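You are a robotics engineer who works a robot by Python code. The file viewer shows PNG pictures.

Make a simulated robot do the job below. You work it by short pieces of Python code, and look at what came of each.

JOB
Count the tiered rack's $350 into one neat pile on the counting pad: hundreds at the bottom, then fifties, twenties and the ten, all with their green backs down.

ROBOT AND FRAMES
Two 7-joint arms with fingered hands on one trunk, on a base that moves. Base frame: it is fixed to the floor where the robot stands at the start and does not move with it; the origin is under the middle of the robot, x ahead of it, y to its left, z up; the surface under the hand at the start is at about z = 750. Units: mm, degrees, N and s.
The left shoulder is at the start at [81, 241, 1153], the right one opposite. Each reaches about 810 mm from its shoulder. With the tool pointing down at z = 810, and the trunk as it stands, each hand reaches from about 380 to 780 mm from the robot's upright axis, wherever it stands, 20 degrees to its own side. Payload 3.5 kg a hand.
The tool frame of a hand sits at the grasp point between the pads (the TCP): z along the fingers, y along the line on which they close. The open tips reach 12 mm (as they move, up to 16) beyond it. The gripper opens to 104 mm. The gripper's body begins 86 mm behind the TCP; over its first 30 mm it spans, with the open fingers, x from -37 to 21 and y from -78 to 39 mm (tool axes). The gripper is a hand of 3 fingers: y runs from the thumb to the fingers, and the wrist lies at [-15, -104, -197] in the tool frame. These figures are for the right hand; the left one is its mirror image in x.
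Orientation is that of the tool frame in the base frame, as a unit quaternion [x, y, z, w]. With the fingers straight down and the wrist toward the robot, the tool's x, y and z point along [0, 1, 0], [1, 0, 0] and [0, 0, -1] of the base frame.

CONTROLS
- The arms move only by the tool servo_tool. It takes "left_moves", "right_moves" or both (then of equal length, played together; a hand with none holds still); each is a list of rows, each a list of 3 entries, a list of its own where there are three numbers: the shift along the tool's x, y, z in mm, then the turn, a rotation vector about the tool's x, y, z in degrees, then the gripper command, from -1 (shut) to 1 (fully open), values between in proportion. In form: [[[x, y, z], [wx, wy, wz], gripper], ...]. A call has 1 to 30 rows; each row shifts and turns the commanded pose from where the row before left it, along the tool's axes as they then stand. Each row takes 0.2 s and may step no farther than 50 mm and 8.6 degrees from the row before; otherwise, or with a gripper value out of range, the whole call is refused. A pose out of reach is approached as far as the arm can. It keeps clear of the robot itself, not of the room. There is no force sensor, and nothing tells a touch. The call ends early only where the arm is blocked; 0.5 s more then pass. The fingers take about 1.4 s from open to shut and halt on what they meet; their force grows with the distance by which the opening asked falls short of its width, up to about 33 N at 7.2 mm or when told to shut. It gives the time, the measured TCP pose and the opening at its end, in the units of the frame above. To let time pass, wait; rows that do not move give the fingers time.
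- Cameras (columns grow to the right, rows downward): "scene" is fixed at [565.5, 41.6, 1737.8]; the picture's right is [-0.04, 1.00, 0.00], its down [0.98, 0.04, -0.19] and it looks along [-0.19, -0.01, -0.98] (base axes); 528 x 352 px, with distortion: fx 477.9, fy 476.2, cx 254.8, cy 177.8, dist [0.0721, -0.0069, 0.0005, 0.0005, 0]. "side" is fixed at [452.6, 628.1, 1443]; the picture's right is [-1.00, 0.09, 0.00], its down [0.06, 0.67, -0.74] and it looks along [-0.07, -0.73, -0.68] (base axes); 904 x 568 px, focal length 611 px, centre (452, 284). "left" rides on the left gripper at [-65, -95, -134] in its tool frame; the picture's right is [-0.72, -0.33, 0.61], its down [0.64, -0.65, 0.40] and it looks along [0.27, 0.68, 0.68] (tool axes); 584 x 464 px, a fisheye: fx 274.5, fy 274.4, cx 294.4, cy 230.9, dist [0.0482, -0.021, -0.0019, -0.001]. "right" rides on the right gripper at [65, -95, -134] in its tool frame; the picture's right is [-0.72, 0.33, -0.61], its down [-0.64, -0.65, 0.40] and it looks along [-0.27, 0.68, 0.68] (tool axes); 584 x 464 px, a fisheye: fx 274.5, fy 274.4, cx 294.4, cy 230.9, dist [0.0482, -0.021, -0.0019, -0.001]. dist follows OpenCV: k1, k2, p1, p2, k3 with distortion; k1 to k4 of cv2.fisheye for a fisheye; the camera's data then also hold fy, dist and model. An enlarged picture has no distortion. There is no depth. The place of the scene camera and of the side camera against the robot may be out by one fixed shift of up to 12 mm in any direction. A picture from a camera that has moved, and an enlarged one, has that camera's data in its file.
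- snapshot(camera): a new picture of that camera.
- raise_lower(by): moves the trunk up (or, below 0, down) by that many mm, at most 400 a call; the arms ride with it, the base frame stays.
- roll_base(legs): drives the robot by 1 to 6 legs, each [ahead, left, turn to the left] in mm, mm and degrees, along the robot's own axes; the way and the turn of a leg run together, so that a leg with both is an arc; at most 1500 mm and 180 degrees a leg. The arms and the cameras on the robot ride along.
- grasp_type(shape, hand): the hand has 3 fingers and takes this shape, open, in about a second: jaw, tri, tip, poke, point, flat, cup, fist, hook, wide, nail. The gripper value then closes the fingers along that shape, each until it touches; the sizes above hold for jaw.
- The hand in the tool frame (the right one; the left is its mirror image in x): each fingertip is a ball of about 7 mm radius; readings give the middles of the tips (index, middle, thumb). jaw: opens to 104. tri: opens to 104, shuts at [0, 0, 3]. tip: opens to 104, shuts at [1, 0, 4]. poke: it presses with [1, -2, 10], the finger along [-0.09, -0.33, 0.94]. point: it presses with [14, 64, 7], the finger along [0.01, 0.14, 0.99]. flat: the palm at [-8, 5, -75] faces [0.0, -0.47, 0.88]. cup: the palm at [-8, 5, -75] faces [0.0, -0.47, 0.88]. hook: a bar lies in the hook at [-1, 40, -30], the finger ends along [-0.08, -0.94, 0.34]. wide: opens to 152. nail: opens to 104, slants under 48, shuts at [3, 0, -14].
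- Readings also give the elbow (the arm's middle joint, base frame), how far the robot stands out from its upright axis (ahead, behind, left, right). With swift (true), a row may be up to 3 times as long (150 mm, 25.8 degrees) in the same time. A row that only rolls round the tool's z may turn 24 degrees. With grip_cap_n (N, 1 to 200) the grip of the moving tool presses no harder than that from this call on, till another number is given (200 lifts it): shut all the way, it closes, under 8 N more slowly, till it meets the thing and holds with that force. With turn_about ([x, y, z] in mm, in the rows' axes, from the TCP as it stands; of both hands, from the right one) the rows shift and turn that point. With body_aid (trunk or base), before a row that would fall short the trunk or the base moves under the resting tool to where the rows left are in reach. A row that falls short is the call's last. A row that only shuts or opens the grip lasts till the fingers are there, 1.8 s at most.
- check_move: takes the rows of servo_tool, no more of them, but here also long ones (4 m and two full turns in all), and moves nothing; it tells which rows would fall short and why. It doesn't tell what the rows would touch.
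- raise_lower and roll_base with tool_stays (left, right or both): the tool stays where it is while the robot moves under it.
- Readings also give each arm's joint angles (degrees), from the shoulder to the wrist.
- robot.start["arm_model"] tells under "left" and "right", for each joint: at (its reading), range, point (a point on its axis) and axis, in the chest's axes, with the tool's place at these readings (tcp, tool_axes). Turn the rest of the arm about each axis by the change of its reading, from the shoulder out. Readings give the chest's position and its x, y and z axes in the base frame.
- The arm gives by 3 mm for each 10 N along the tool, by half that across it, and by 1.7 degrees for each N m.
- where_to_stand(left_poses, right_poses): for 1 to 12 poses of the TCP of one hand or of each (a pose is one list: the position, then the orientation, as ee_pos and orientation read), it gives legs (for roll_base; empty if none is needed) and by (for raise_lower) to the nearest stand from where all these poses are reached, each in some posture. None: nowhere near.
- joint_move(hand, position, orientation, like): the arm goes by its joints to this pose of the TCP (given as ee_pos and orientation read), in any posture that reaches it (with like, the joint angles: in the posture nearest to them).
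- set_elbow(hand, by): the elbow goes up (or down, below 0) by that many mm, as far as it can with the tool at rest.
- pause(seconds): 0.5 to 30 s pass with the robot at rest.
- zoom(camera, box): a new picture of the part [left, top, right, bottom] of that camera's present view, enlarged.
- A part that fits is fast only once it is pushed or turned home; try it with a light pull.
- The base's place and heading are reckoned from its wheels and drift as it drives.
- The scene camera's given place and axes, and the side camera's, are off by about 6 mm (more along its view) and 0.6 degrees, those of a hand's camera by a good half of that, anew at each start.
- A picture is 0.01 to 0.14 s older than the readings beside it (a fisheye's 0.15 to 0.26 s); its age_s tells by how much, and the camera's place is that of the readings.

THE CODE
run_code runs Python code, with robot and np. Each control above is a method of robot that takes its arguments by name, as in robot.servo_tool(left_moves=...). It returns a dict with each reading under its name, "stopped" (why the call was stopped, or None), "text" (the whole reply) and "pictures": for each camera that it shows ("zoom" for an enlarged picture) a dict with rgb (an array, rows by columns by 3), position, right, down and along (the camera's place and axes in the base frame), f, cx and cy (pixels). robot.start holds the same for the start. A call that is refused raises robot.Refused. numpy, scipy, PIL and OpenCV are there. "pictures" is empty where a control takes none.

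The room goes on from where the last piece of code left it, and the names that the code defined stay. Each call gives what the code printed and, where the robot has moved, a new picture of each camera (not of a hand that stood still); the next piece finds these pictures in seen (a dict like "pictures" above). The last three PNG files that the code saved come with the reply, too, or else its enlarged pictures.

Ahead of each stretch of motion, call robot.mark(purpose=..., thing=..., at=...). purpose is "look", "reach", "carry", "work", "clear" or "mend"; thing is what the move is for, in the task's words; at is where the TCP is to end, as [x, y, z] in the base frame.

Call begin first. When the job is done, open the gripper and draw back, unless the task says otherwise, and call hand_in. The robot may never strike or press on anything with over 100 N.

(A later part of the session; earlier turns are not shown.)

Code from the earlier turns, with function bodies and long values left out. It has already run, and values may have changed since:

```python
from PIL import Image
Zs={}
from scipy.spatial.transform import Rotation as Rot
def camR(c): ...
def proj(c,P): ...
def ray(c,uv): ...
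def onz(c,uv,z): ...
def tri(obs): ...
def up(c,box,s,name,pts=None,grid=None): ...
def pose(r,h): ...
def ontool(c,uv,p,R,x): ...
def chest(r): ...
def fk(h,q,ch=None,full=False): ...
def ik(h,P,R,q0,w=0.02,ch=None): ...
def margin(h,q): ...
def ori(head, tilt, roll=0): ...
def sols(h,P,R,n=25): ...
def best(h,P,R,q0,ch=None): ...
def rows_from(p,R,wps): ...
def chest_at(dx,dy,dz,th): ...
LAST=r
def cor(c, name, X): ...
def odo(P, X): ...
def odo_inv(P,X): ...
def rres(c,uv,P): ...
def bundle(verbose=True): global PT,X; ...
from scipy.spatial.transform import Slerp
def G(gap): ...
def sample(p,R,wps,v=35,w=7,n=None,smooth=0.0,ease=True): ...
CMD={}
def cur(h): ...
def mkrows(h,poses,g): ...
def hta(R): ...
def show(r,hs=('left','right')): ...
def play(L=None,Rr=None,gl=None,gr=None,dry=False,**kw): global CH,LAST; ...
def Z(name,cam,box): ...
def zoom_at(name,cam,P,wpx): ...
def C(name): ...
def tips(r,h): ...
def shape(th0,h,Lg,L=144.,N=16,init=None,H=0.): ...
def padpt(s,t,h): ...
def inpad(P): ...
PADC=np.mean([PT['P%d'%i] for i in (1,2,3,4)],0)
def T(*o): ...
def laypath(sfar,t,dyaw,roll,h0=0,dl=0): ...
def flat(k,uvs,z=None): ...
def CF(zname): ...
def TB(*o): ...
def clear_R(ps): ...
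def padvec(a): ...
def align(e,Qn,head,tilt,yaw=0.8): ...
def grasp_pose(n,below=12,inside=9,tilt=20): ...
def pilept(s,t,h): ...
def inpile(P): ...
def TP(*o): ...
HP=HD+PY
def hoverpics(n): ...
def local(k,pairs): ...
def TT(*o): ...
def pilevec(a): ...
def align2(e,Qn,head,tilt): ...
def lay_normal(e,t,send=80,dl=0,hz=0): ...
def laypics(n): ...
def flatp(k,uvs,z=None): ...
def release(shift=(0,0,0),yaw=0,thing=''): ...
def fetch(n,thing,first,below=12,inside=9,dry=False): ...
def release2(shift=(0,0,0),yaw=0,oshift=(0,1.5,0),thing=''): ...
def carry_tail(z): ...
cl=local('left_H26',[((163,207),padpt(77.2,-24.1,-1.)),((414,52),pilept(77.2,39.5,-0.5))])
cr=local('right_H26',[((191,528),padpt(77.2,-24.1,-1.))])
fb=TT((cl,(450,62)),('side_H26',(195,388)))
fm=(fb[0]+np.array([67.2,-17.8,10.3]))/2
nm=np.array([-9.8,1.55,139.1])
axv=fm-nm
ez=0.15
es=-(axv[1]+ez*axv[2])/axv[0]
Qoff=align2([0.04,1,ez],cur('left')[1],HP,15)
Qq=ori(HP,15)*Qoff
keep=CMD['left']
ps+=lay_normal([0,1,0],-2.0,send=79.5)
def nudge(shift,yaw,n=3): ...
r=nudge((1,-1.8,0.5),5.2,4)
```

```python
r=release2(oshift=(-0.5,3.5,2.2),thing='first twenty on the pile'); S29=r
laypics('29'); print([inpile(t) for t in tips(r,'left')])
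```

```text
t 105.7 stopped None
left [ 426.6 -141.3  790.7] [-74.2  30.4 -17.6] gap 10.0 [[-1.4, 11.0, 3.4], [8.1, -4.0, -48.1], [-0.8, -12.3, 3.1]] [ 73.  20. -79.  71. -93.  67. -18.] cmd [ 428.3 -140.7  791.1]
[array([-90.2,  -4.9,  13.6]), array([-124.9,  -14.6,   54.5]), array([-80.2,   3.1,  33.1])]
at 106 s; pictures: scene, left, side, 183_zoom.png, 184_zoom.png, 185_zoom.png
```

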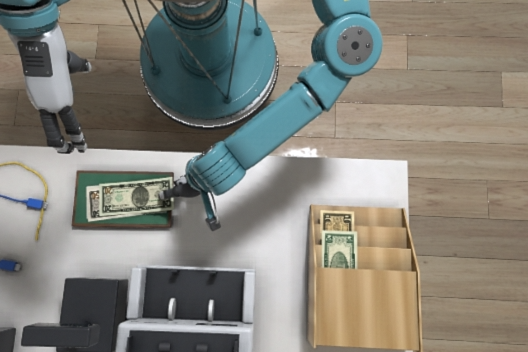

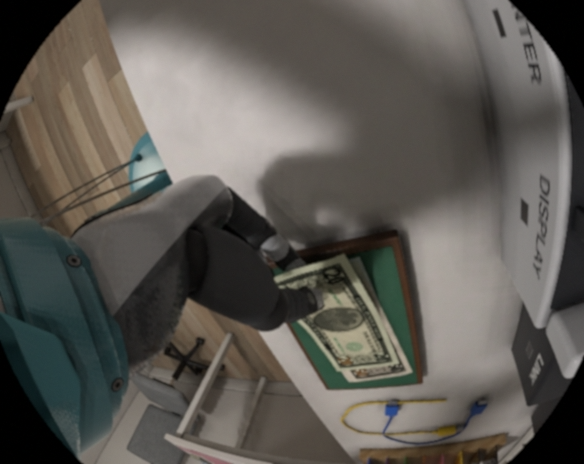

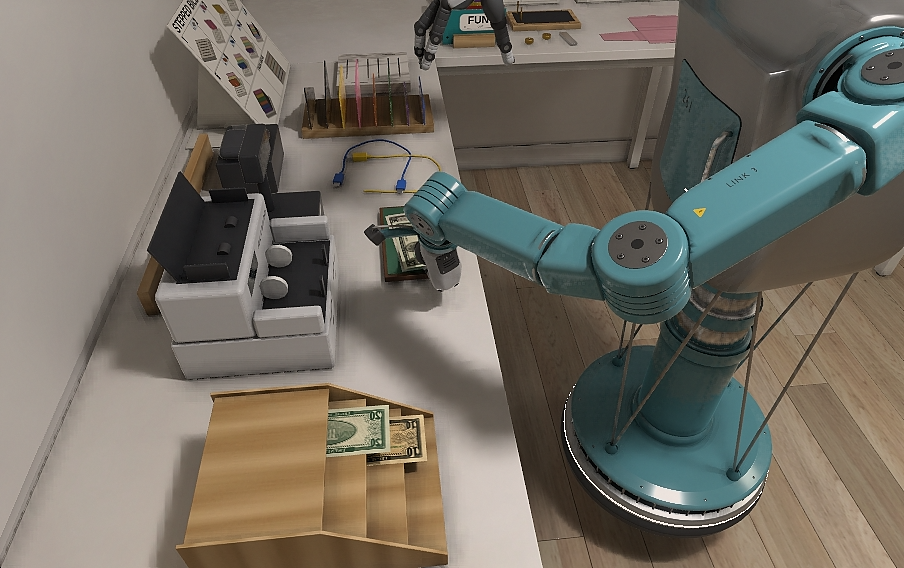

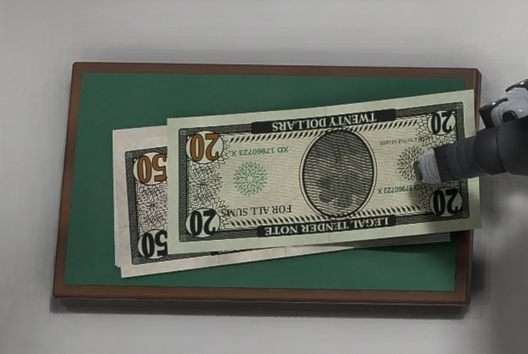

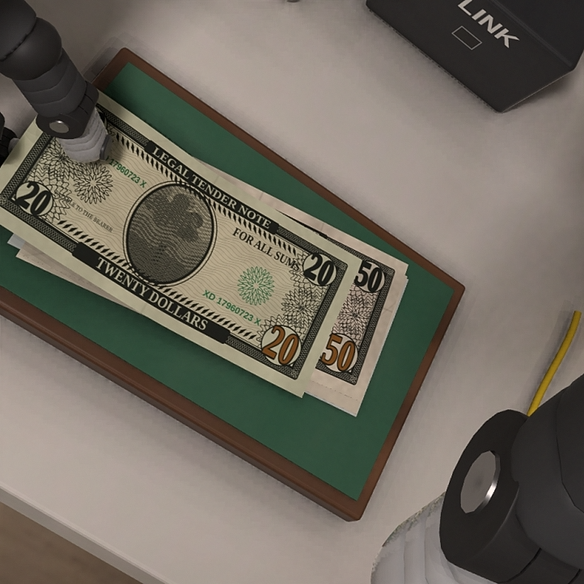

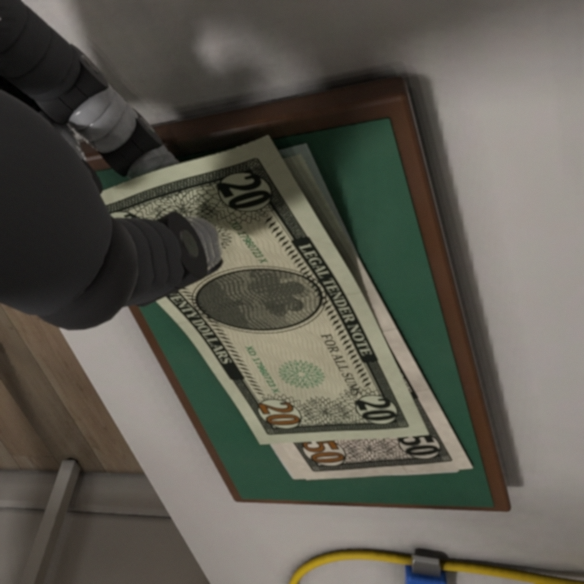

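```python
print('far',flatp('scene_Y29',[(167,118),(168,254)]))
P,Qq=cur('left')
robot.mark(purpose='mend',thing='first twenty, dragged back by the finger',at=pilept(-62,-2,21).tolist())
pin=inpile(P+Qq.apply([0,0,4])); print(pin)
r=play(L=[(P,Qq)],gl=-1,grip_cap_n=8)
sf=pin[0]+138.5; w=[]
for h,x,tl in [(40,135,27),(55,130,24),(69,124,21),(84,114,19),(94,105,17),(104,95,16),(117,73,15)]:
    f=min(1,(h-24)/70); Qw=ori(HP+8.4-3*f,tl,-17.6+7*f)
    w.append((pilept(sf-x,pin[1]*(1-f)-2*f,h-3)-Qw.apply([0,0,3.9]),Qw,18))
w.append((pilept(-4,-2.3,134),Qw,16))
ps=sample(*cur('left'),w,smooth=0.4); print(len(ps))
r=play(L=ps,gl=-1); S30=r
hoverpics('30')
print([inpile(t) for t in tips(r,'left')])
```

```text
far [array([ 53.5, -36.8]), array([54.5, 29.8])]
[-84.9  -0.3  23.1]
t 106.8 stopped None
left [ 426.7 -141.3  790.6] [-74.2  30.4 -17.7] gap 0.0 [[-0.5, 5.8, 5.7], [8.1, -4.0, -48.1], [1.7, -6.7, 4.6]] [ 73.  20. -79.  71. -93.  67. -18.] cmd [ 428.3 -140.7  791.1]
10
t 109.5 stopped None
left [ 437.6 -226.3  898.1] [-77.2  15.1 -10.6] gap 0.0 [[-0.5, 5.8, 5.7], [7.9, -2.2, -59.1], [0.4, -6.6, 4.4]] [ 77.  16. -73.  77. -92.  61. -20.] cmd [ 437.6 -224.6  899.9]
[array([  1.8,  -2.7, 125.1]), array([-57.4, -15.2, 151. ]), array([  3.6,  -1.1, 137.3])]
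at 110 s; pictures: scene, left, side, 190_zoom.png, 191_zoom.png, 192_zoom.png
```

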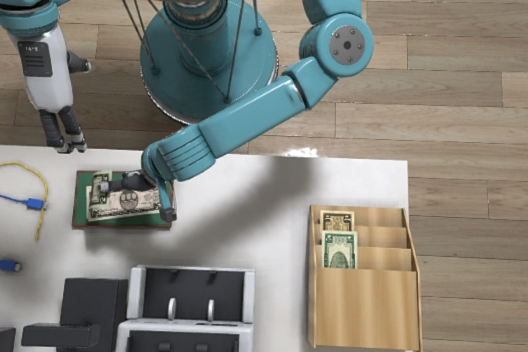

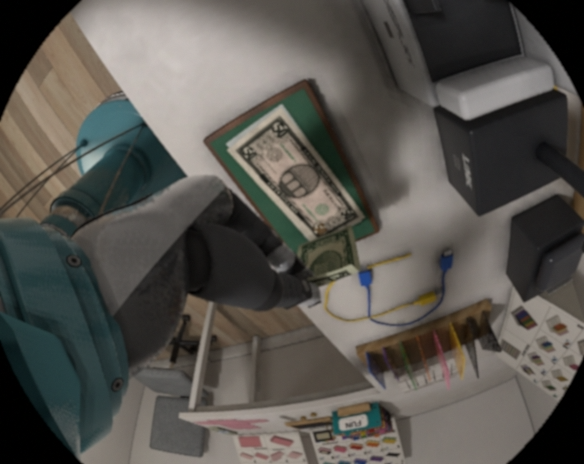

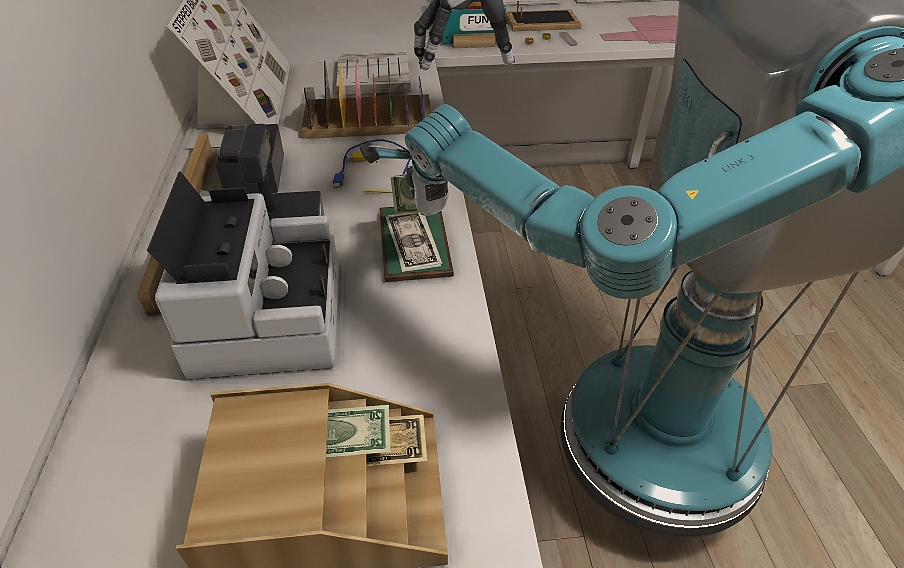

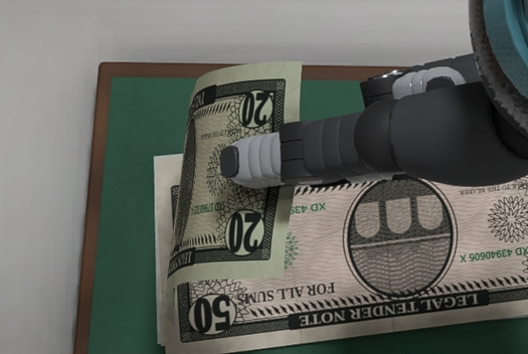

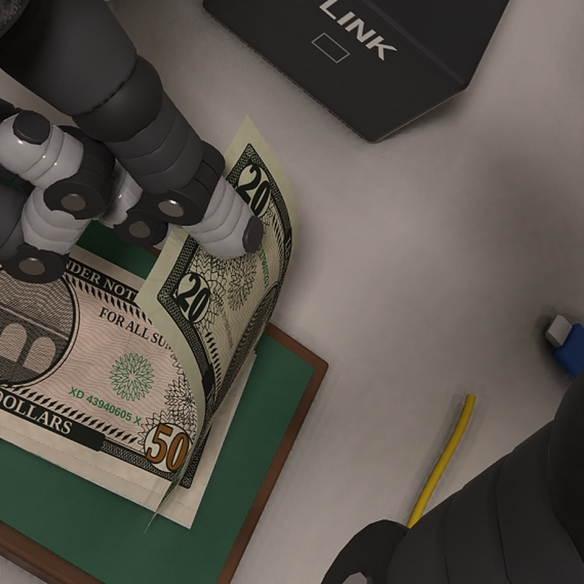

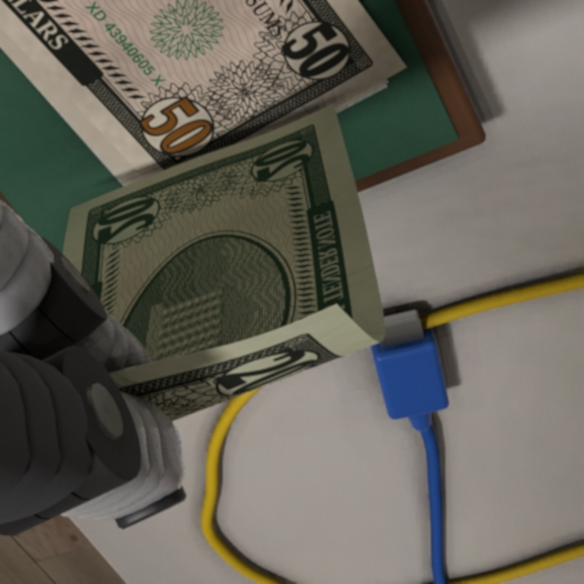

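```python
cl=local('left_H30',[((407,67),pilept(77.2,39.5,-0.5))]); print(cl['position']-C('left_H30')['position'])
cr=local('right_H30',[((191,528),padpt(77.2,-24.1,-1.))])
print('na',TT(('scene_H30',(303,61)),(cr,(136,298))))
print('nb',TT(('scene_H30',(282,278)),(cr,(247,115))))
print('fa',TT((cl,(72,210)),(cr,(145,533))))
print('th',TT(('scene_H30',(243,160)),(cr,(229,229))))
Image.fromarray(Zs['side_H30']['rgb']).save('a.png')
```

```text
[ 1.9  1.4 -1.2]
na (array([-12.1, -30.9, 137.4]), array([0.6, 0.6]))
nb (array([ -3.5,  34.3, 133.6]), array([0.1, 0.1]))
fa (array([ 62.3, -44. ,   8.1]), array([0.1, 0.1]))
th (array([  4.8,  -1.6, 138. ]), array([1., 1.]))
at 110 s; pictures: a.png
```

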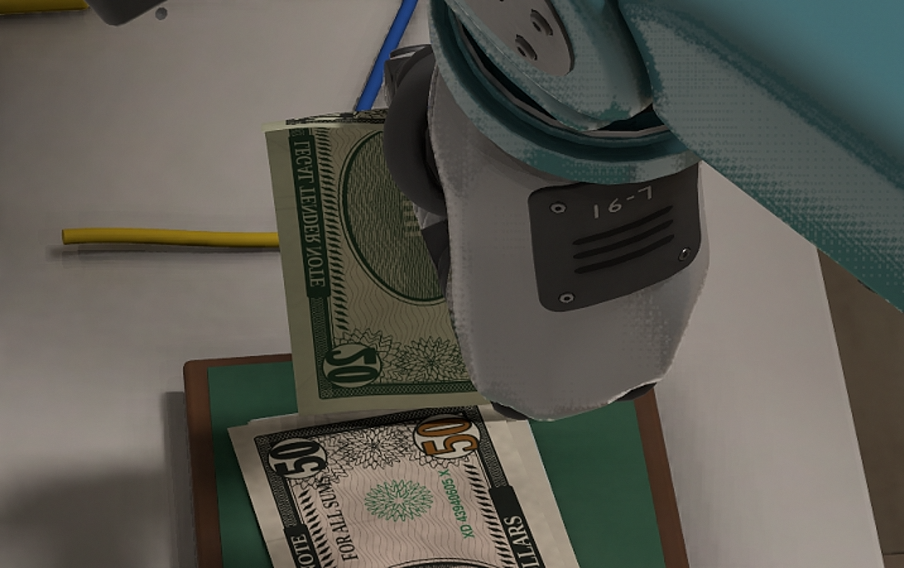

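```python
fb=TT((cl,(333,108)),('side_H30',(298,415))); print(fb)
def lay_fit(e,t,x0,send,head=None,tilt0=15,dt=15,L=142.,hoff=4,s0=70,hend=23.5):
    head=HP if head is None else head
    Qoff=align2(e,cur('left')[1],head,tilt0)
    ths=[20,35,50,65]; xs=[shape(a,1e3,73,L)[1][-1] for a in ths]; th0=float(np.interp(-x0,[-a for a in xs],ths))
    th,x,z=shape(th0,1e3,73,L); h0=-z[-1]; print('th0',th0,'drop',h0,'off',np.degrees(Qoff.as_rotvec()))
    w=[]
    def add(h,xx,f,sf,v):
        Qq=ori(head,tilt0+dt*f)*Qoff; w.append((pilept(sf-xx,t,h-hoff)-Qq.apply([0,0,3.9]),Qq,v))
    add(h0+9,x0,0,s0,7); add(h0,x0,0,s0,7)
    for h in [h0-6,h0-14,h0-25,88,70,55,40,31,hend]:
        f=np.clip((h0-h)/(h0-hend),0,1)**1.4
        th,x,z=shape(th0+abs(dt)*f*0.6,h,73,L,init=th); g=np.clip((75-h)/(75-hend),0,1)
        add(h,x[-1],f,s0+(send-s0)*g,14 if h>35 else 11)
    print([inpile(a[0]).round(0).tolist() for a in w])
    return sample(*cur('left'),w,smooth=0.3)
ps=lay_fit([0.125,1,-0.028],-2.0,62,79); print(len(ps))
```

```text
(array([73.4, 21.8,  5. ]), array([0.6, 0.6]))
th0 41.08180700128345 drop 126.19490233911641 off [  1.2 -12.5 -12.3]
[[4.0, -3.0, 132.0], [4.0, -3.0, 123.0], [-8.0, -3.0, 117.0], [-20.0, -3.0, 109.0], [-33.0, -3.0, 98.0], [-44.0, -3.0, 85.0], [-53.0, -3.0, 67.0], [-56.0, -3.0, 53.0], [-58.0, -3.0, 38.0], [-59.0, -3.0, 29.0], [-60.0, -3.0, 21.0]]
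14
at 110 s; pictures: none, as the robot has not moved
```

```python
ps=lay_fit([0.12,1,-0.035],-2.0,65,79.5,hoff=1,hend=20.8); print(len(ps))
r=play(L=ps,gl=-1); S31=r
laypics('31'); print([inpile(t) for t in tips(r,'left')])
```

```text
th0 38.58697045419491 drop 124.53400466448743 off [  1.2 -12.3 -11.8]
[[1.0, -3.0, 134.0], [1.0, -3.0, 125.0], [-10.0, -3.0, 119.0], [-22.0, -3.0, 111.0], [-35.0, -3.0, 100.0], [-44.0, -3.0, 88.0], [-54.0, -3.0, 70.0], [-57.0, -3.0, 56.0], [-58.0, -3.0, 41.0], [-59.0, -3.0, 32.0], [-60.0, -3.0, 22.0]]
13
t 113.1 stopped None
left [ 428.6 -170.6  787.6] [-68.8  29.2  -4.8] gap 0.0 [[-0.5, 5.8, 5.7], [7.9, -2.2, -59.1], [1.3, -6.8, 4.0]] [  74.   19.  -84.   78. -106.   59.   -9.] cmd [ 429.9 -168.7  787.6]
[array([-56.6,  -3.8,  13.8]), array([-105.6,  -23.8,   53. ]), array([-51.8,  -3.4,  25.7])]
at 115 s; pictures: scene, left, side, 195_zoom.png, 196_zoom.png, 197_zoom.png
```

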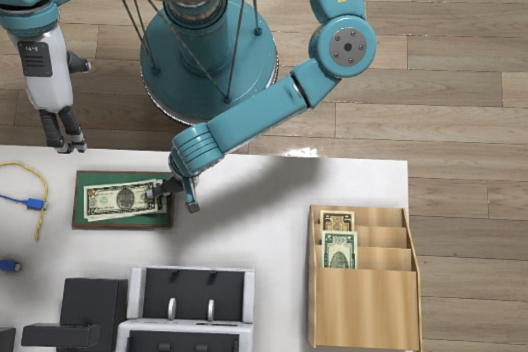

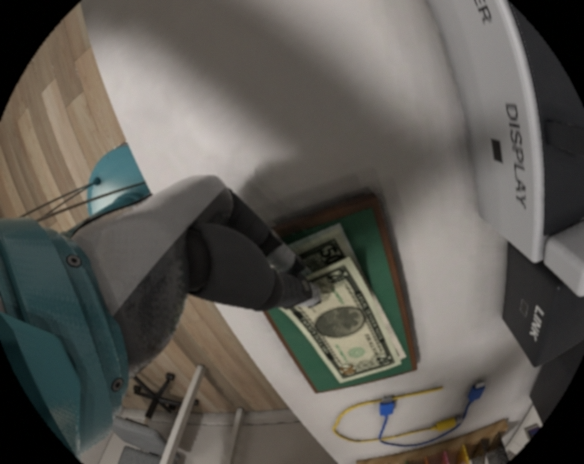

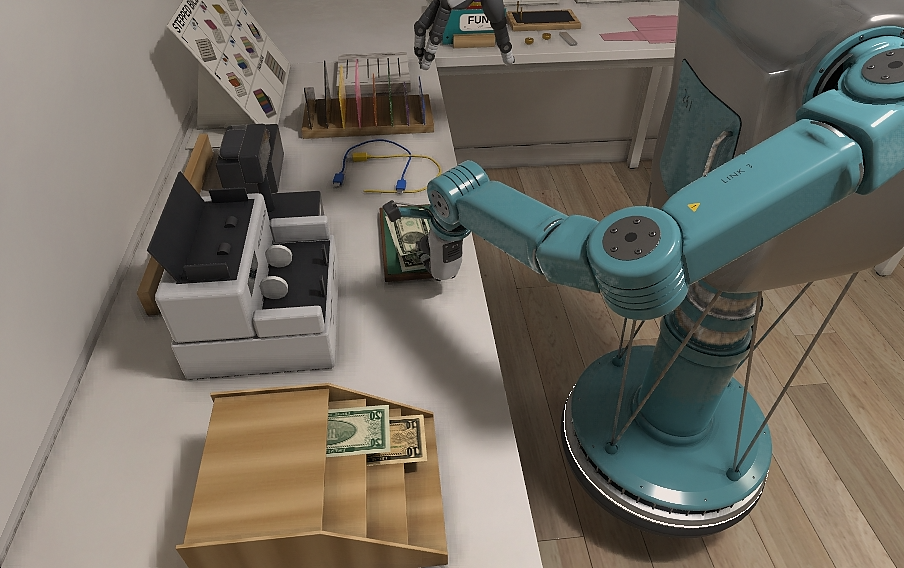

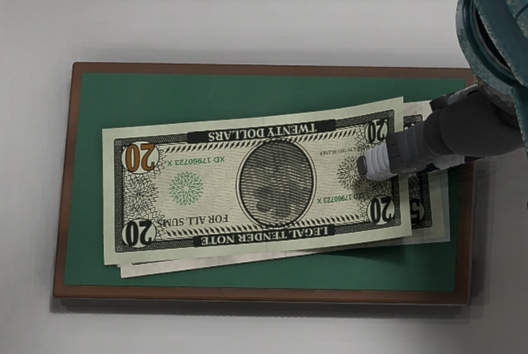

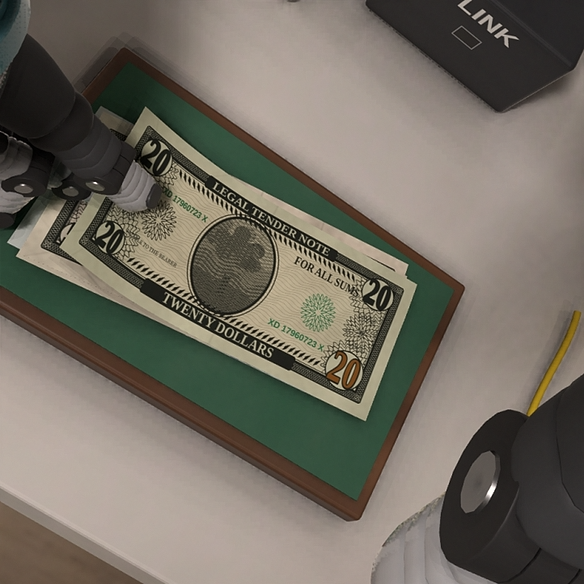

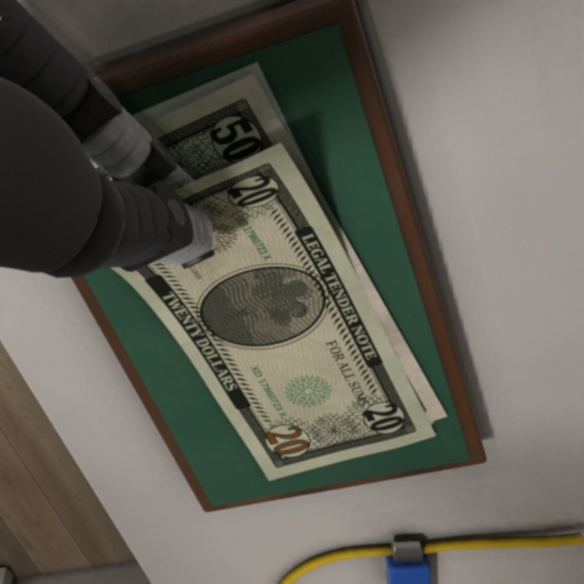

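```python
print('far',flatp('scene_Y31',[(103,129),(105,265)]))
def tip_release(shift,dtilt,low,hidx,back,fi=0,thing=''):
    P,Qq=cur('left'); P=P+pilevec(shift); ps=[(P,Qq)]*2 if np.any(shift) else []; gs=[-1]*len(ps)
    c0=np.array(LAST['left_fingertips'][fi]); c1=np.array([-0.9,13.4,4.]) if fi==0 else np.array([-0.3,-14.3,3.])
    W0=P+Qq.apply(c0); err=inpile(pose(LAST,'left')[0])[2]-inpile(cur('left')[0])[2]
    W1=W0+pilevec([-low,0,0]); W1[2]=PADC[2]+hidx-err
    axis=pilevec([0,1,0])
    for f,g in [(0.36,5),(0.68,9),(1,13)]:
        Qf=Rot.from_rotvec(axis*np.radians(dtilt*f))*Qq; ps.append((W0+(W1-W0)*f-Qf.apply(c0+(c1-c0)*f),Qf)); gs.append(G(g))
    for b in back: ps.append((W1+pilevec([-b,0,0])-Qf.apply(c1),Qf)); gs.append(G(13))
    print([hta(b).tolist() for a,b in ps[-2:]],clear_R(ps).min())
    robot.mark(purpose='clear',thing=thing,at=(ps[-1][0]+pilevec([-15,0,0])).tolist())
    return play(L=ps,gl=gs)
r=tip_release((-3.5,0,0),22,2.5,12,[2,5],thing='first twenty on the pile'); S32=r
laypics('32'); print([inpile(t) for t in tips(r,'left')])
```

```text
far [array([ 84.6, -33.9]), array([84.7, 32.6])]
[[-63.1, 50.4, 3.5], [-63.1, 50.4, 3.5]] 46.0
t 117.3 stopped None
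left [ 429.4 -168.2  788.6] [-63.   50.7   3.3] gap 12.5 [[-0.1, 13.4, 3.7], [8.6, -3.2, -47.1], [-0.5, -15.0, 3.0]] [  82.    6.  -91.   67. -108.   78.   -3.] cmd [ 431.2 -167.4  789.6]
[array([-68.8,  -5.1,  11.3]), array([-84.1, -20.8,  60.8]), array([-48.1,   1. ,  29.8])]
at 117 s; pictures: scene, left, side, 200_zoom.png, 201_zoom.png, 202_zoom.png
```

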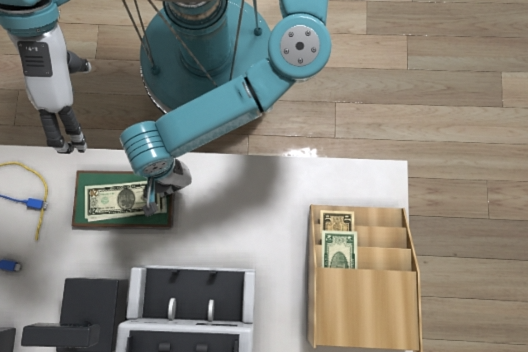

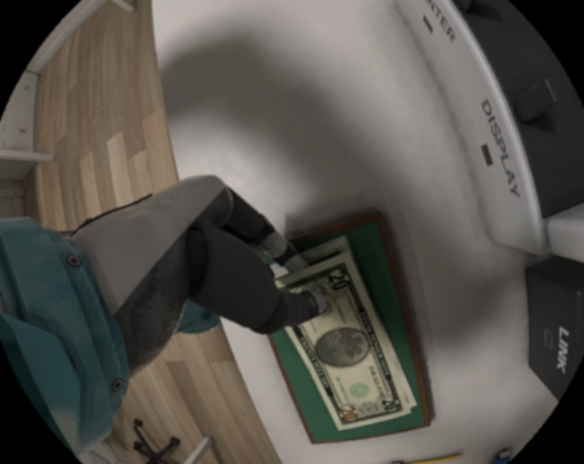

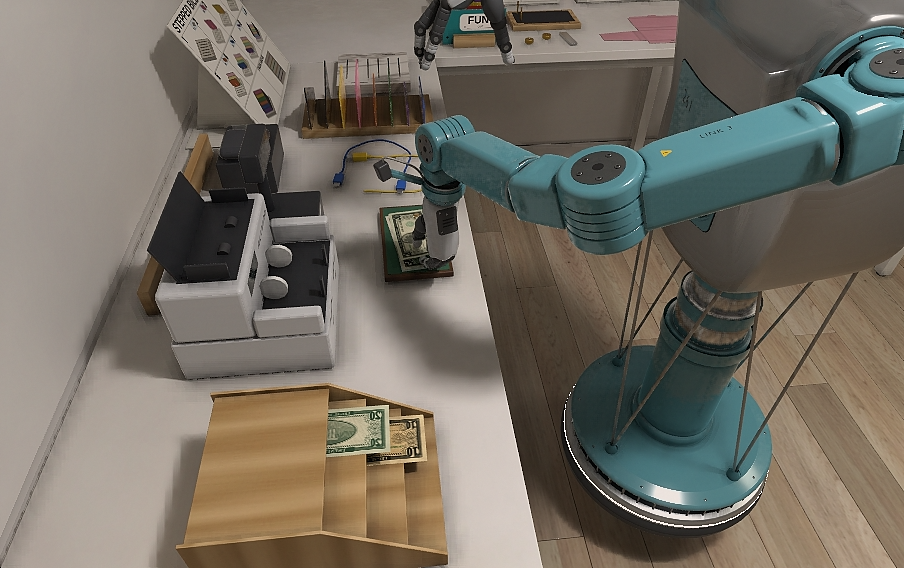

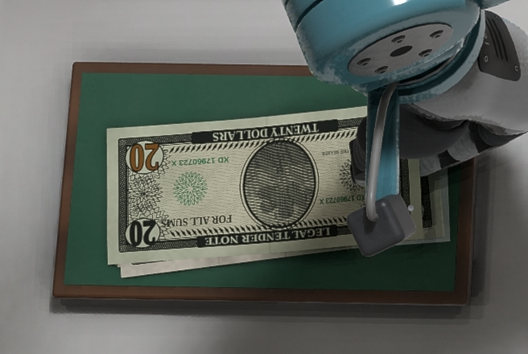

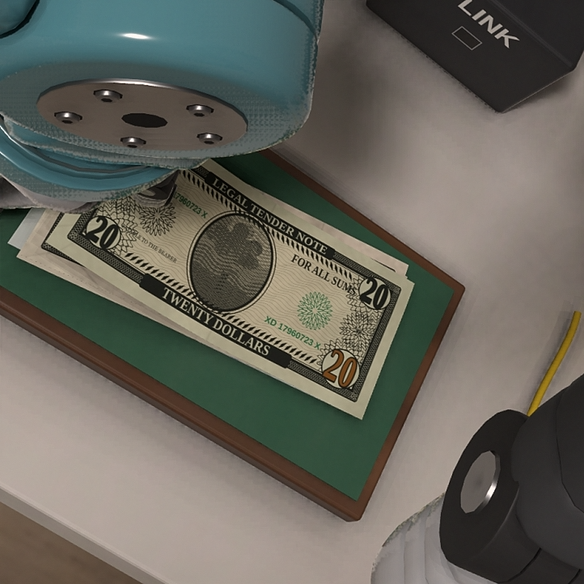

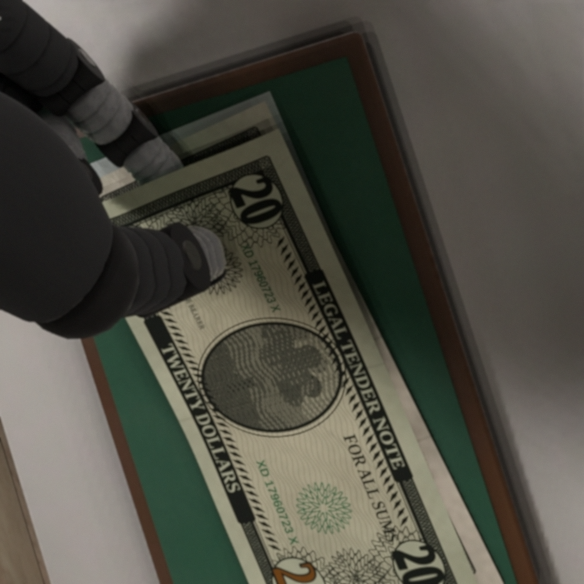

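```python
P,Qq=cur('left')
r=play(L=[(P+pilevec([-6,0.5,0]),Qq),(P+pilevec([-17,1,0.5]),Qq)],gl=G(13)); S33=r
laypics('33'); print([inpile(t) for t in tips(r,'left')])
```

```text
t 118.1 stopped None
left [ 428.  -149.9  789.6] [-63.1  50.6   3.3] gap 12.4 [[0.3, 12.7, 3.9], [8.6, -3.2, -47.1], [-0.5, -15.0, 3.0]] [  82.    9.  -91.   71. -108.   78.   -2.] cmd [ 430.  -150.4  790.1]
[array([-86.3,  -4.3,  12.6]), array([-102.5,  -19.9,   61.7]), array([-66.4,   1.9,  30.9])]
at 118 s; pictures: scene, left, side, 205_zoom.png, 206_zoom.png, 207_zoom.png
```

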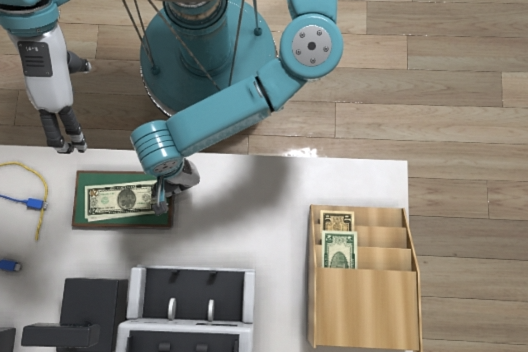

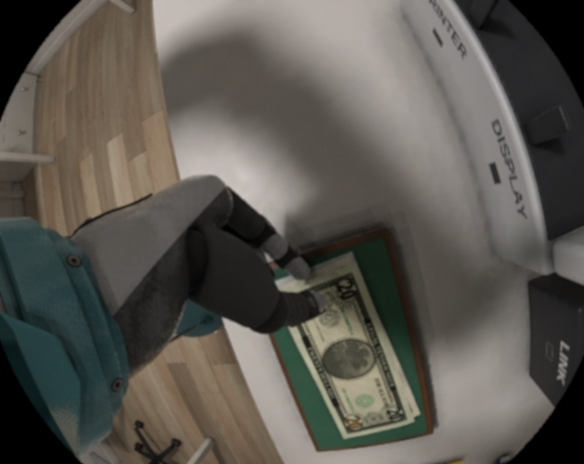

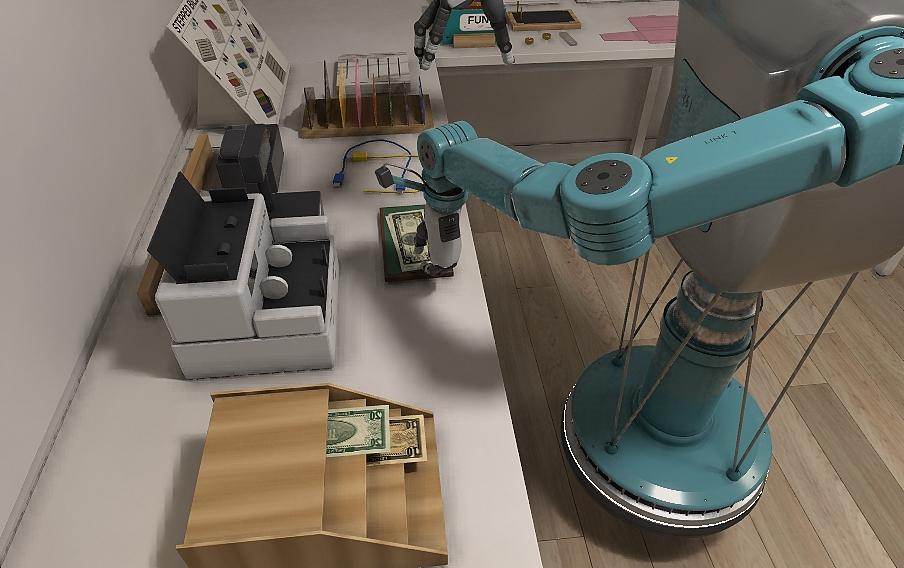

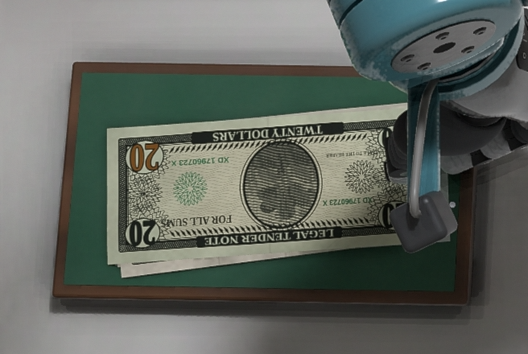

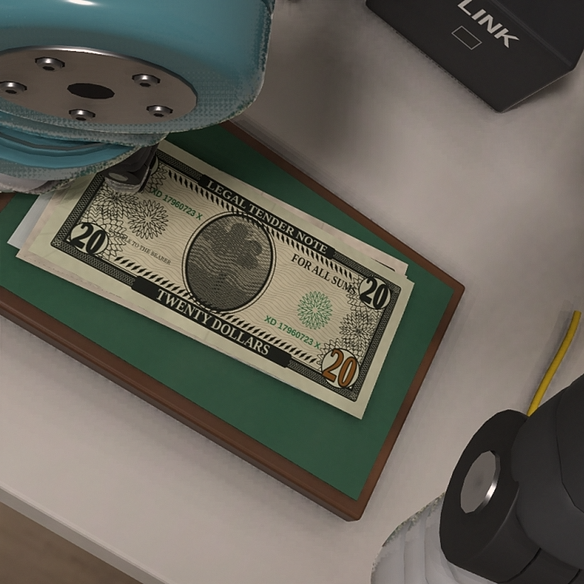

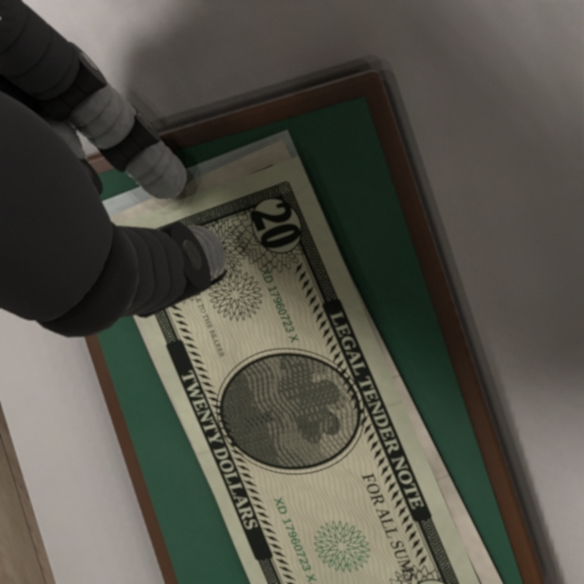

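```python
Pg,Qg=grasp_pose('R3',11.5,9)
w=[([422,-105,825],ori(-57,44,2),30),([410,75,858],ori(-22,27,0)),(Pg+[-62,-18,12],ori(-3,21),32),(Pg+[-30,0,0.5],Qg,18),(Pg,Qg,12)]
ps=sample(*cur('left'),w,v=42,w=8,smooth=0.5); print(len(ps),Pg)
robot.mark(purpose='reach',thing='green-side-up twenty on the third tier',at=Pg.tolist())
r=play(L=ps+[ps[-1]]*2,gl=[G(13),G(22)]+[G(40)]*(len(ps)-1)+[-1],grip_cap_n=8); S34=r
print(tips(r,'left'))
zoom_at('side_L34','side',[505,199,830],200); zoom_at('scene_L34','scene',[505,199,830],110); zoom_at('scene_P5','scene',PADC,124)
```

```text
17 [505.9 197.7 835.8]
t 123.7 stopped None
left [504.2 197.4 834.6] [ 0.4 20.   0.1] gap 0.0 [[-2.4, 4.2, 4.2], [8.6, -3.2, -47.1], [-0.6, -9.5, 3.7]] [  72.   56.  -80.   93. -131.   54.   48.] cmd [505.9 197.7 835.8]
[[506.7 199.8 829.2]
 [461.1 188.5 853.7]
 [510.9 198.  842.3]]
at 124 s; pictures: scene, left, side, 210_zoom.png, 211_zoom.png, 212_zoom.png
```

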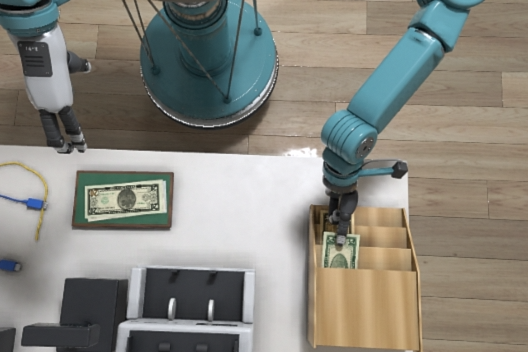

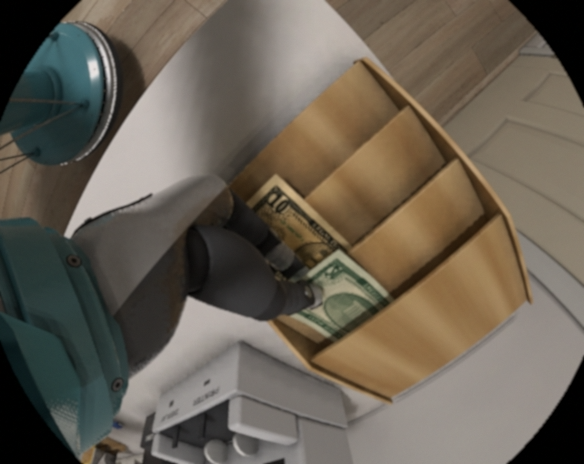

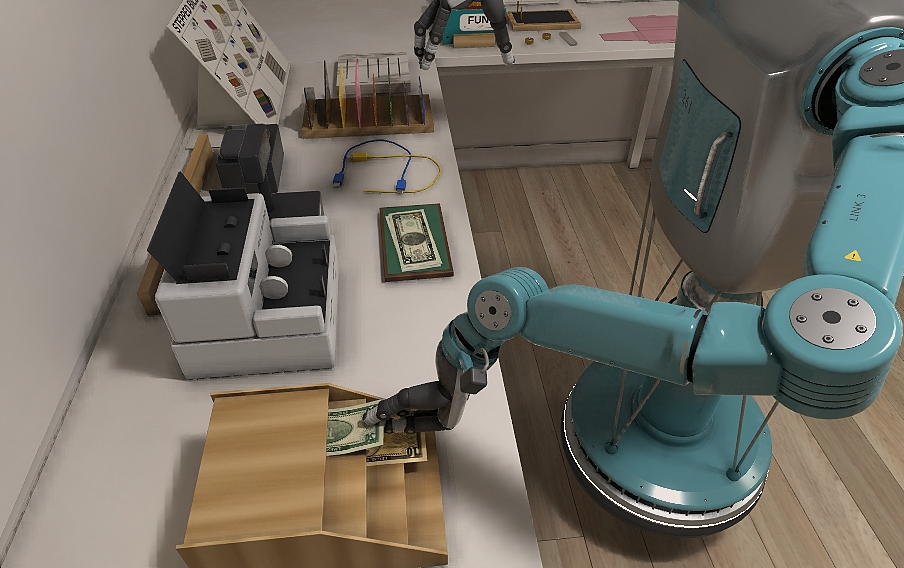

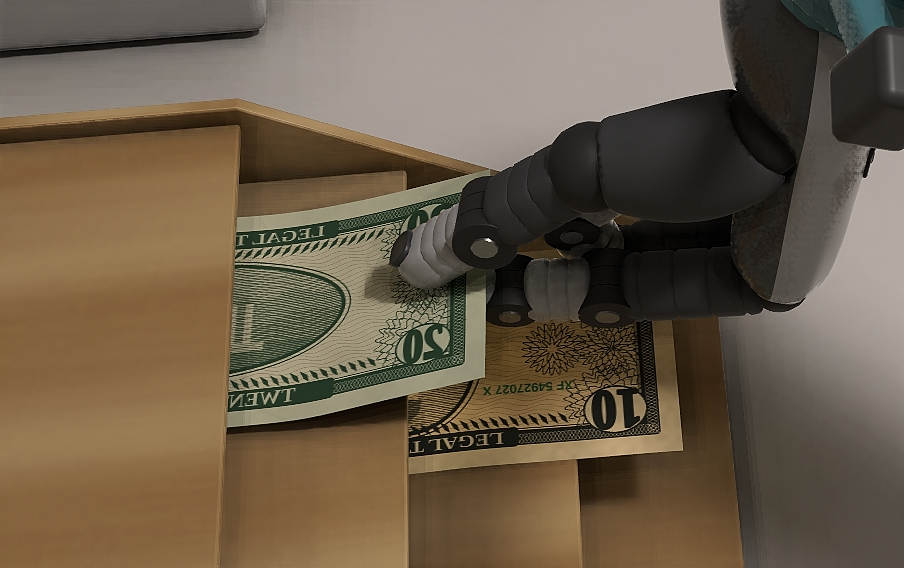

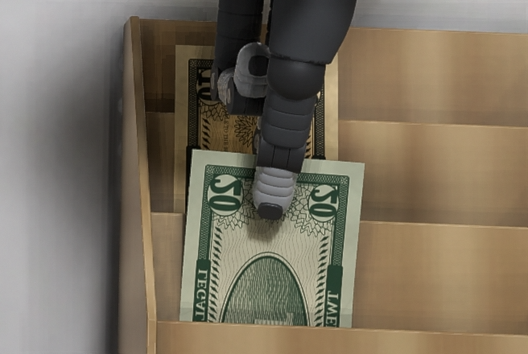

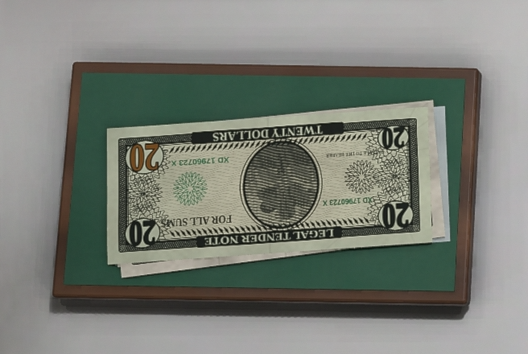

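```python
HQ=HP+180
hov=pilept(30,1,153)
wp=[([473,198,852],ori(0.5,21,-2),20),([446,198,880],ori(0.5,24,-4),24),([428,197,936],ori(2,32,-6),30),([418,172,974],ori(13,48,-6)),([410,70,962],ori(44,78,-6)),([415,-80,935],ori(80,110,-6)),(hov+pilevec([-32,0,3]),ori(HQ,126,-6)),(hov,ori(HQ,128,-6),18)]
ps=sample(*cur('left'),wp,v=42,w=8,smooth=0.7); print(len(ps),clear_R(ps).min())
ext=[(pilept(-45,0,70),ori(HQ,133,-6)),(pilept(-62,0,24),ori(HQ,136,-6)),(pilept(-100,0,24),ori(HQ,130,-6))]
rc=robot.check_move(left_moves=mkrows('left',ps+ext,-1)); print(rc['text'])
assert 'every row' in rc['text']
robot.mark(purpose='carry',thing='second twenty, turned green back down, to the pile',at=pilept(-60,0,22).tolist())
r=play(L=ps,gl=-1); S35=r
Z('side_H35','side',[370,185,450,235]); Z('scene_H35','scene',[60,160,150,225]); Z('right_H35','right',[205,245,295,345]); Z('left_H35','left',[260,220,450,410])
print([inpile(t) for t in tips(r,'left')])
```

```text
26 54.0
every row is in reach
left fingertips at the last pose, as now bent (base frame): [[425.0, -135.0, 789.0], [430.0, -93.0, 824.0], [425.0, -125.0, 781.0]]
t 129.7 stopped None
left [ 443.6 -258.9  919. ] [-82.8  51.9 173.8] gap 0.0 [[-2.4, 4.2, 4.2], [8.0, -3.7, -59.0], [0.9, -8.0, 3.2]] [ 66.  11. -59.  68. -71.  40. 123.] cmd [ 445.2 -257.8  918.9]
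[array([ 36.9,  -2.7, 152.5]), array([ -9.1,   6.9, 196.7]), array([ 26.5,  -0.7, 145.6])]
at 130 s; pictures: scene, left, side, 217_zoom.png, 218_zoom.png, 219_zoom.png
```

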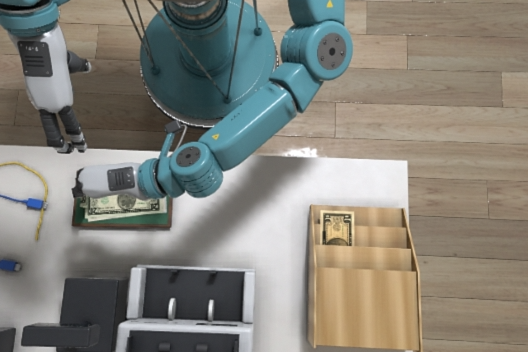

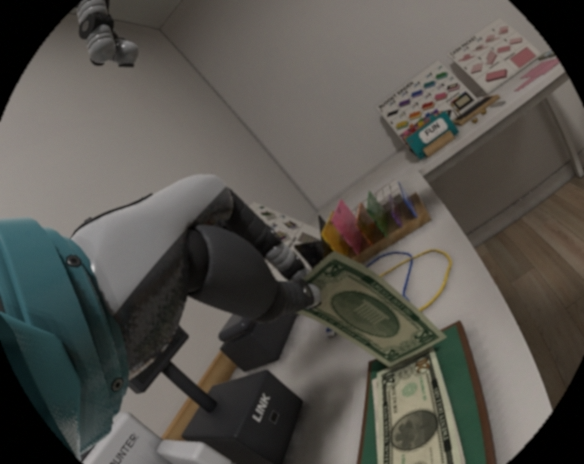

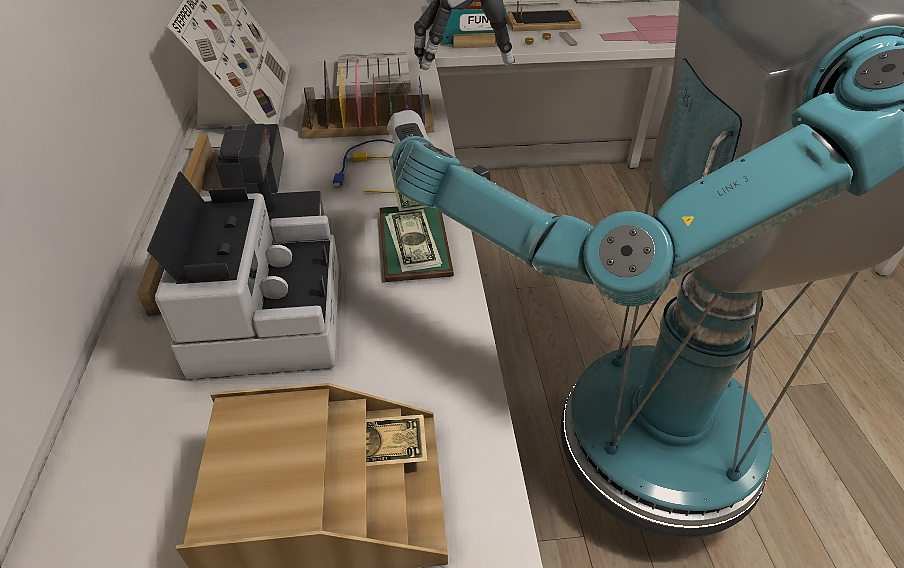

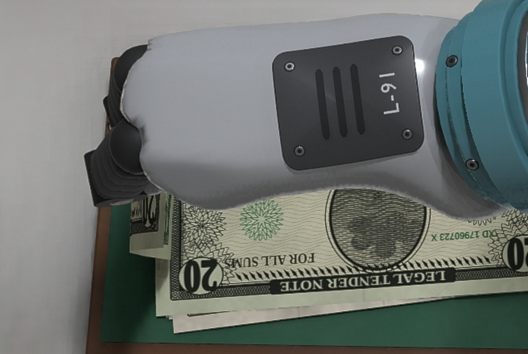

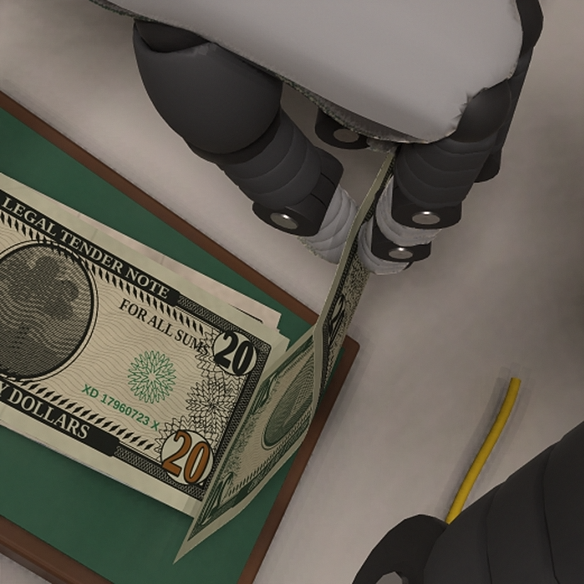

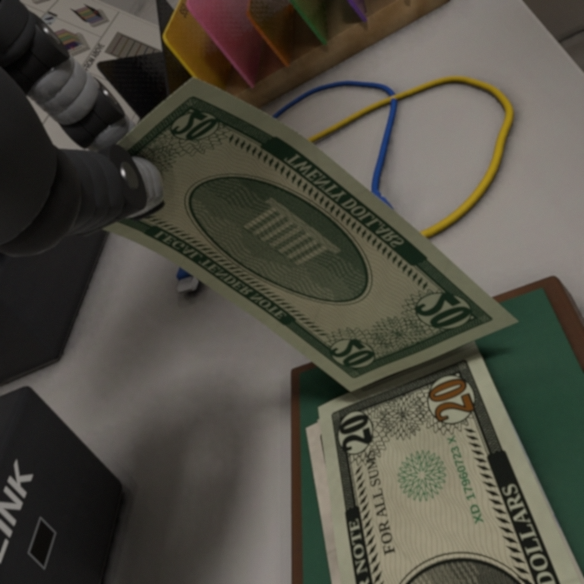

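```python
tw=flatp('scene_P5',[(106,128),(108,264),(431,238),(426,103)]); print(tw)
cl=local('left_H35',[((318,407),pilept(*tw[1],0)),((309,427),pilept(77.2,39.5,-0.3)),((542,287),PT['P2']-[0,0,1.5])]); print(cl['position']-C('left_H35')['position'])
cr=local('right_H35',[((290,338),pilept(*tw[1],0)),((277,328),pilept(79.5,33,-0.5))]); print(cr['position']-C('right_H35')['position'])
print('fa',TT((cl,(518,322)),(cr,(174,562))))
print('fb',TT((cl,(350,390)),(cr,(262,378))),TT((cr,(262,378)),('scene_H35',(168,259))))
print('na',TT((cl,(192,77)),(cr,(317,320))))
Image.fromarray(Zs['side_H35']['rgb']).save('a.png')
```

```text
[array([ 83.2, -34.3]), array([83.3, 32.2]), array([-71.9,  32.4]), array([-72.5, -33.8])]
[ 2.   1.9 -0.9]
[-0.7 -1.4  0.2]
fa (array([ 69.6, -51.9,  13.2]), array([0.1, 0.1]))
fb (array([77.1, 13.6,  6.9]), array([1.3, 1.3])) (array([76.5, 12.3,  6.8]), array([0.6, 0.6]))
na (array([ 22.9, -32.4, 161.4]), array([0.3, 0.3]))
at 130 s; pictures: a.png
```

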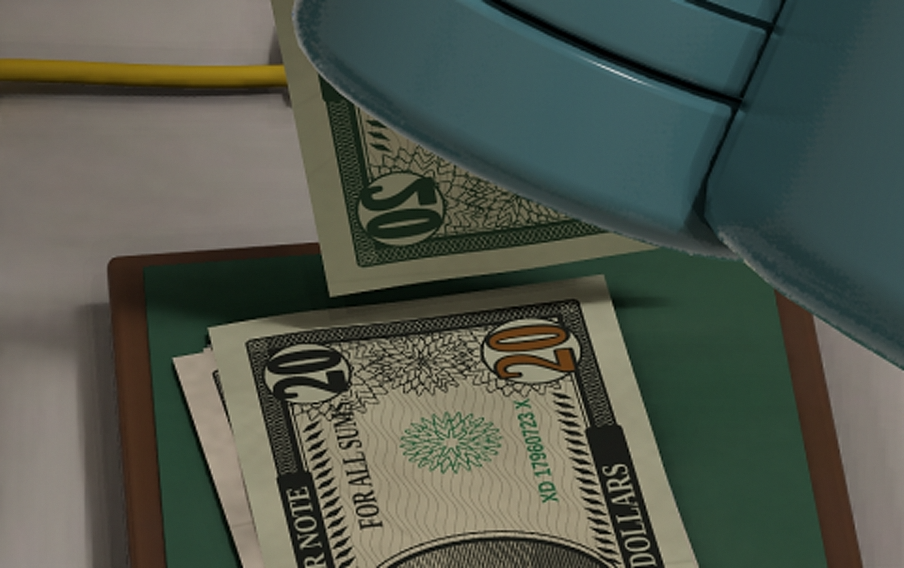

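```python
def lay_flip(e,t,x0,send,L=145.,s0=72,hend=22):
    Qoff=align2(e,cur('left')[1],HQ,128)
    ths=[35,50,65,80]; xs=[shape(a,1e3,73,L)[1][-1] for a in ths]; th0=float(np.interp(-x0,[-a for a in xs],ths))
    th,x,z=shape(th0,1e3,73,L); h0=-z[-1]; print('th0',th0,'drop',h0,'off',np.degrees(Qoff.as_rotvec()))
    w=[]
    def add(h,xx,f,sf,v):
        Qq=ori(HQ,128+8*f)*Qoff; w.append((pilept(sf-xx,t,h)-Qq.apply([0,0,4]),Qq,v))
    add(h0+10,x0,0,s0,5); pre=sample(*cur('left'),w,n=3); a=w[0]; w=[]
    add(h0+1,x0,0,s0,7)
    for h in [h0-4,h0-12,h0-24,100,85,70,55,40,31,hend]:
        f=np.clip((h0-h)/(h0-hend),0,1)**1.4
        th,x,z=shape(th0-8*f,h,73,L,init=th); g=np.clip((75-h)/(75-hend),0,1)
        add(h,x[-1],f,s0+(send-s0)*g,14 if h>35 else 11)
    print([inpile(b[0]).round(0).tolist() for b in w])
    return pre+sample(a[0],a[1],w,smooth=0.25)
ps=lay_flip([0.114,1,-0.095],1.3,42.5,77.5); print(len(ps),hta(ps[-1][1]),ps[-1][0]+ps[-1][1].apply([15,-104,-197]))
rc=robot.check_move(left_moves=mkrows('left',ps,-1)); print(rc['text'])
assert 'every row' in rc['text']
r=play(L=ps,gl=-1); S36=r
zoom_at('scene_Y36','scene',PADC,124); Z('right_Y36','right',[160,235,290,365]); Z('left_Y36','left',[275,240,385,350])
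print([inpile(t) for t in tips(r,'left')])
```

```text
th0 56.71770025886796 drop 137.89559989828848 off [-0.4  8.2 -7.8]
[[27.0, 1.0, 142.0], [15.0, 1.0, 137.0], [-2.0, 1.0, 129.0], [-19.0, 1.0, 117.0], [-33.0, 1.0, 103.0], [-44.0, 1.0, 88.0], [-52.0, 1.0, 73.0], [-56.0, 1.0, 58.0], [-60.0, 1.0, 43.0], [-63.0, 1.0, 34.0], [-64.0, 1.0, 25.0]]
17 [ -71.2   43.6 -179.9] [378.3  43.7 851.1]
every row is in reach
left fingertips at the last pose, as now bent (base frame): [[432.0, -170.0, 791.0], [425.0, -119.0, 829.0], [432.0, -161.0, 783.0]]
t 133.8 stopped None
left [ 430.9 -164.6  789.6] [ -71.    43.6 -179.7] gap 0.0 [[-2.4, 4.2, 4.2], [8.0, -3.7, -59.0], [0.4, -8.1, 2.7]] [ 43.  16. -43.  63. -57.  43.  84.] cmd [ 432.9 -164.2  790.7]
[array([-58. ,  -2.5,  23.8]), array([-110.2,   -2.5,   61.7]), array([-68. ,  -1.6,  15.9])]
at 134 s; pictures: scene, left, side, 223_zoom.png, 224_zoom.png, 225_zoom.png
```

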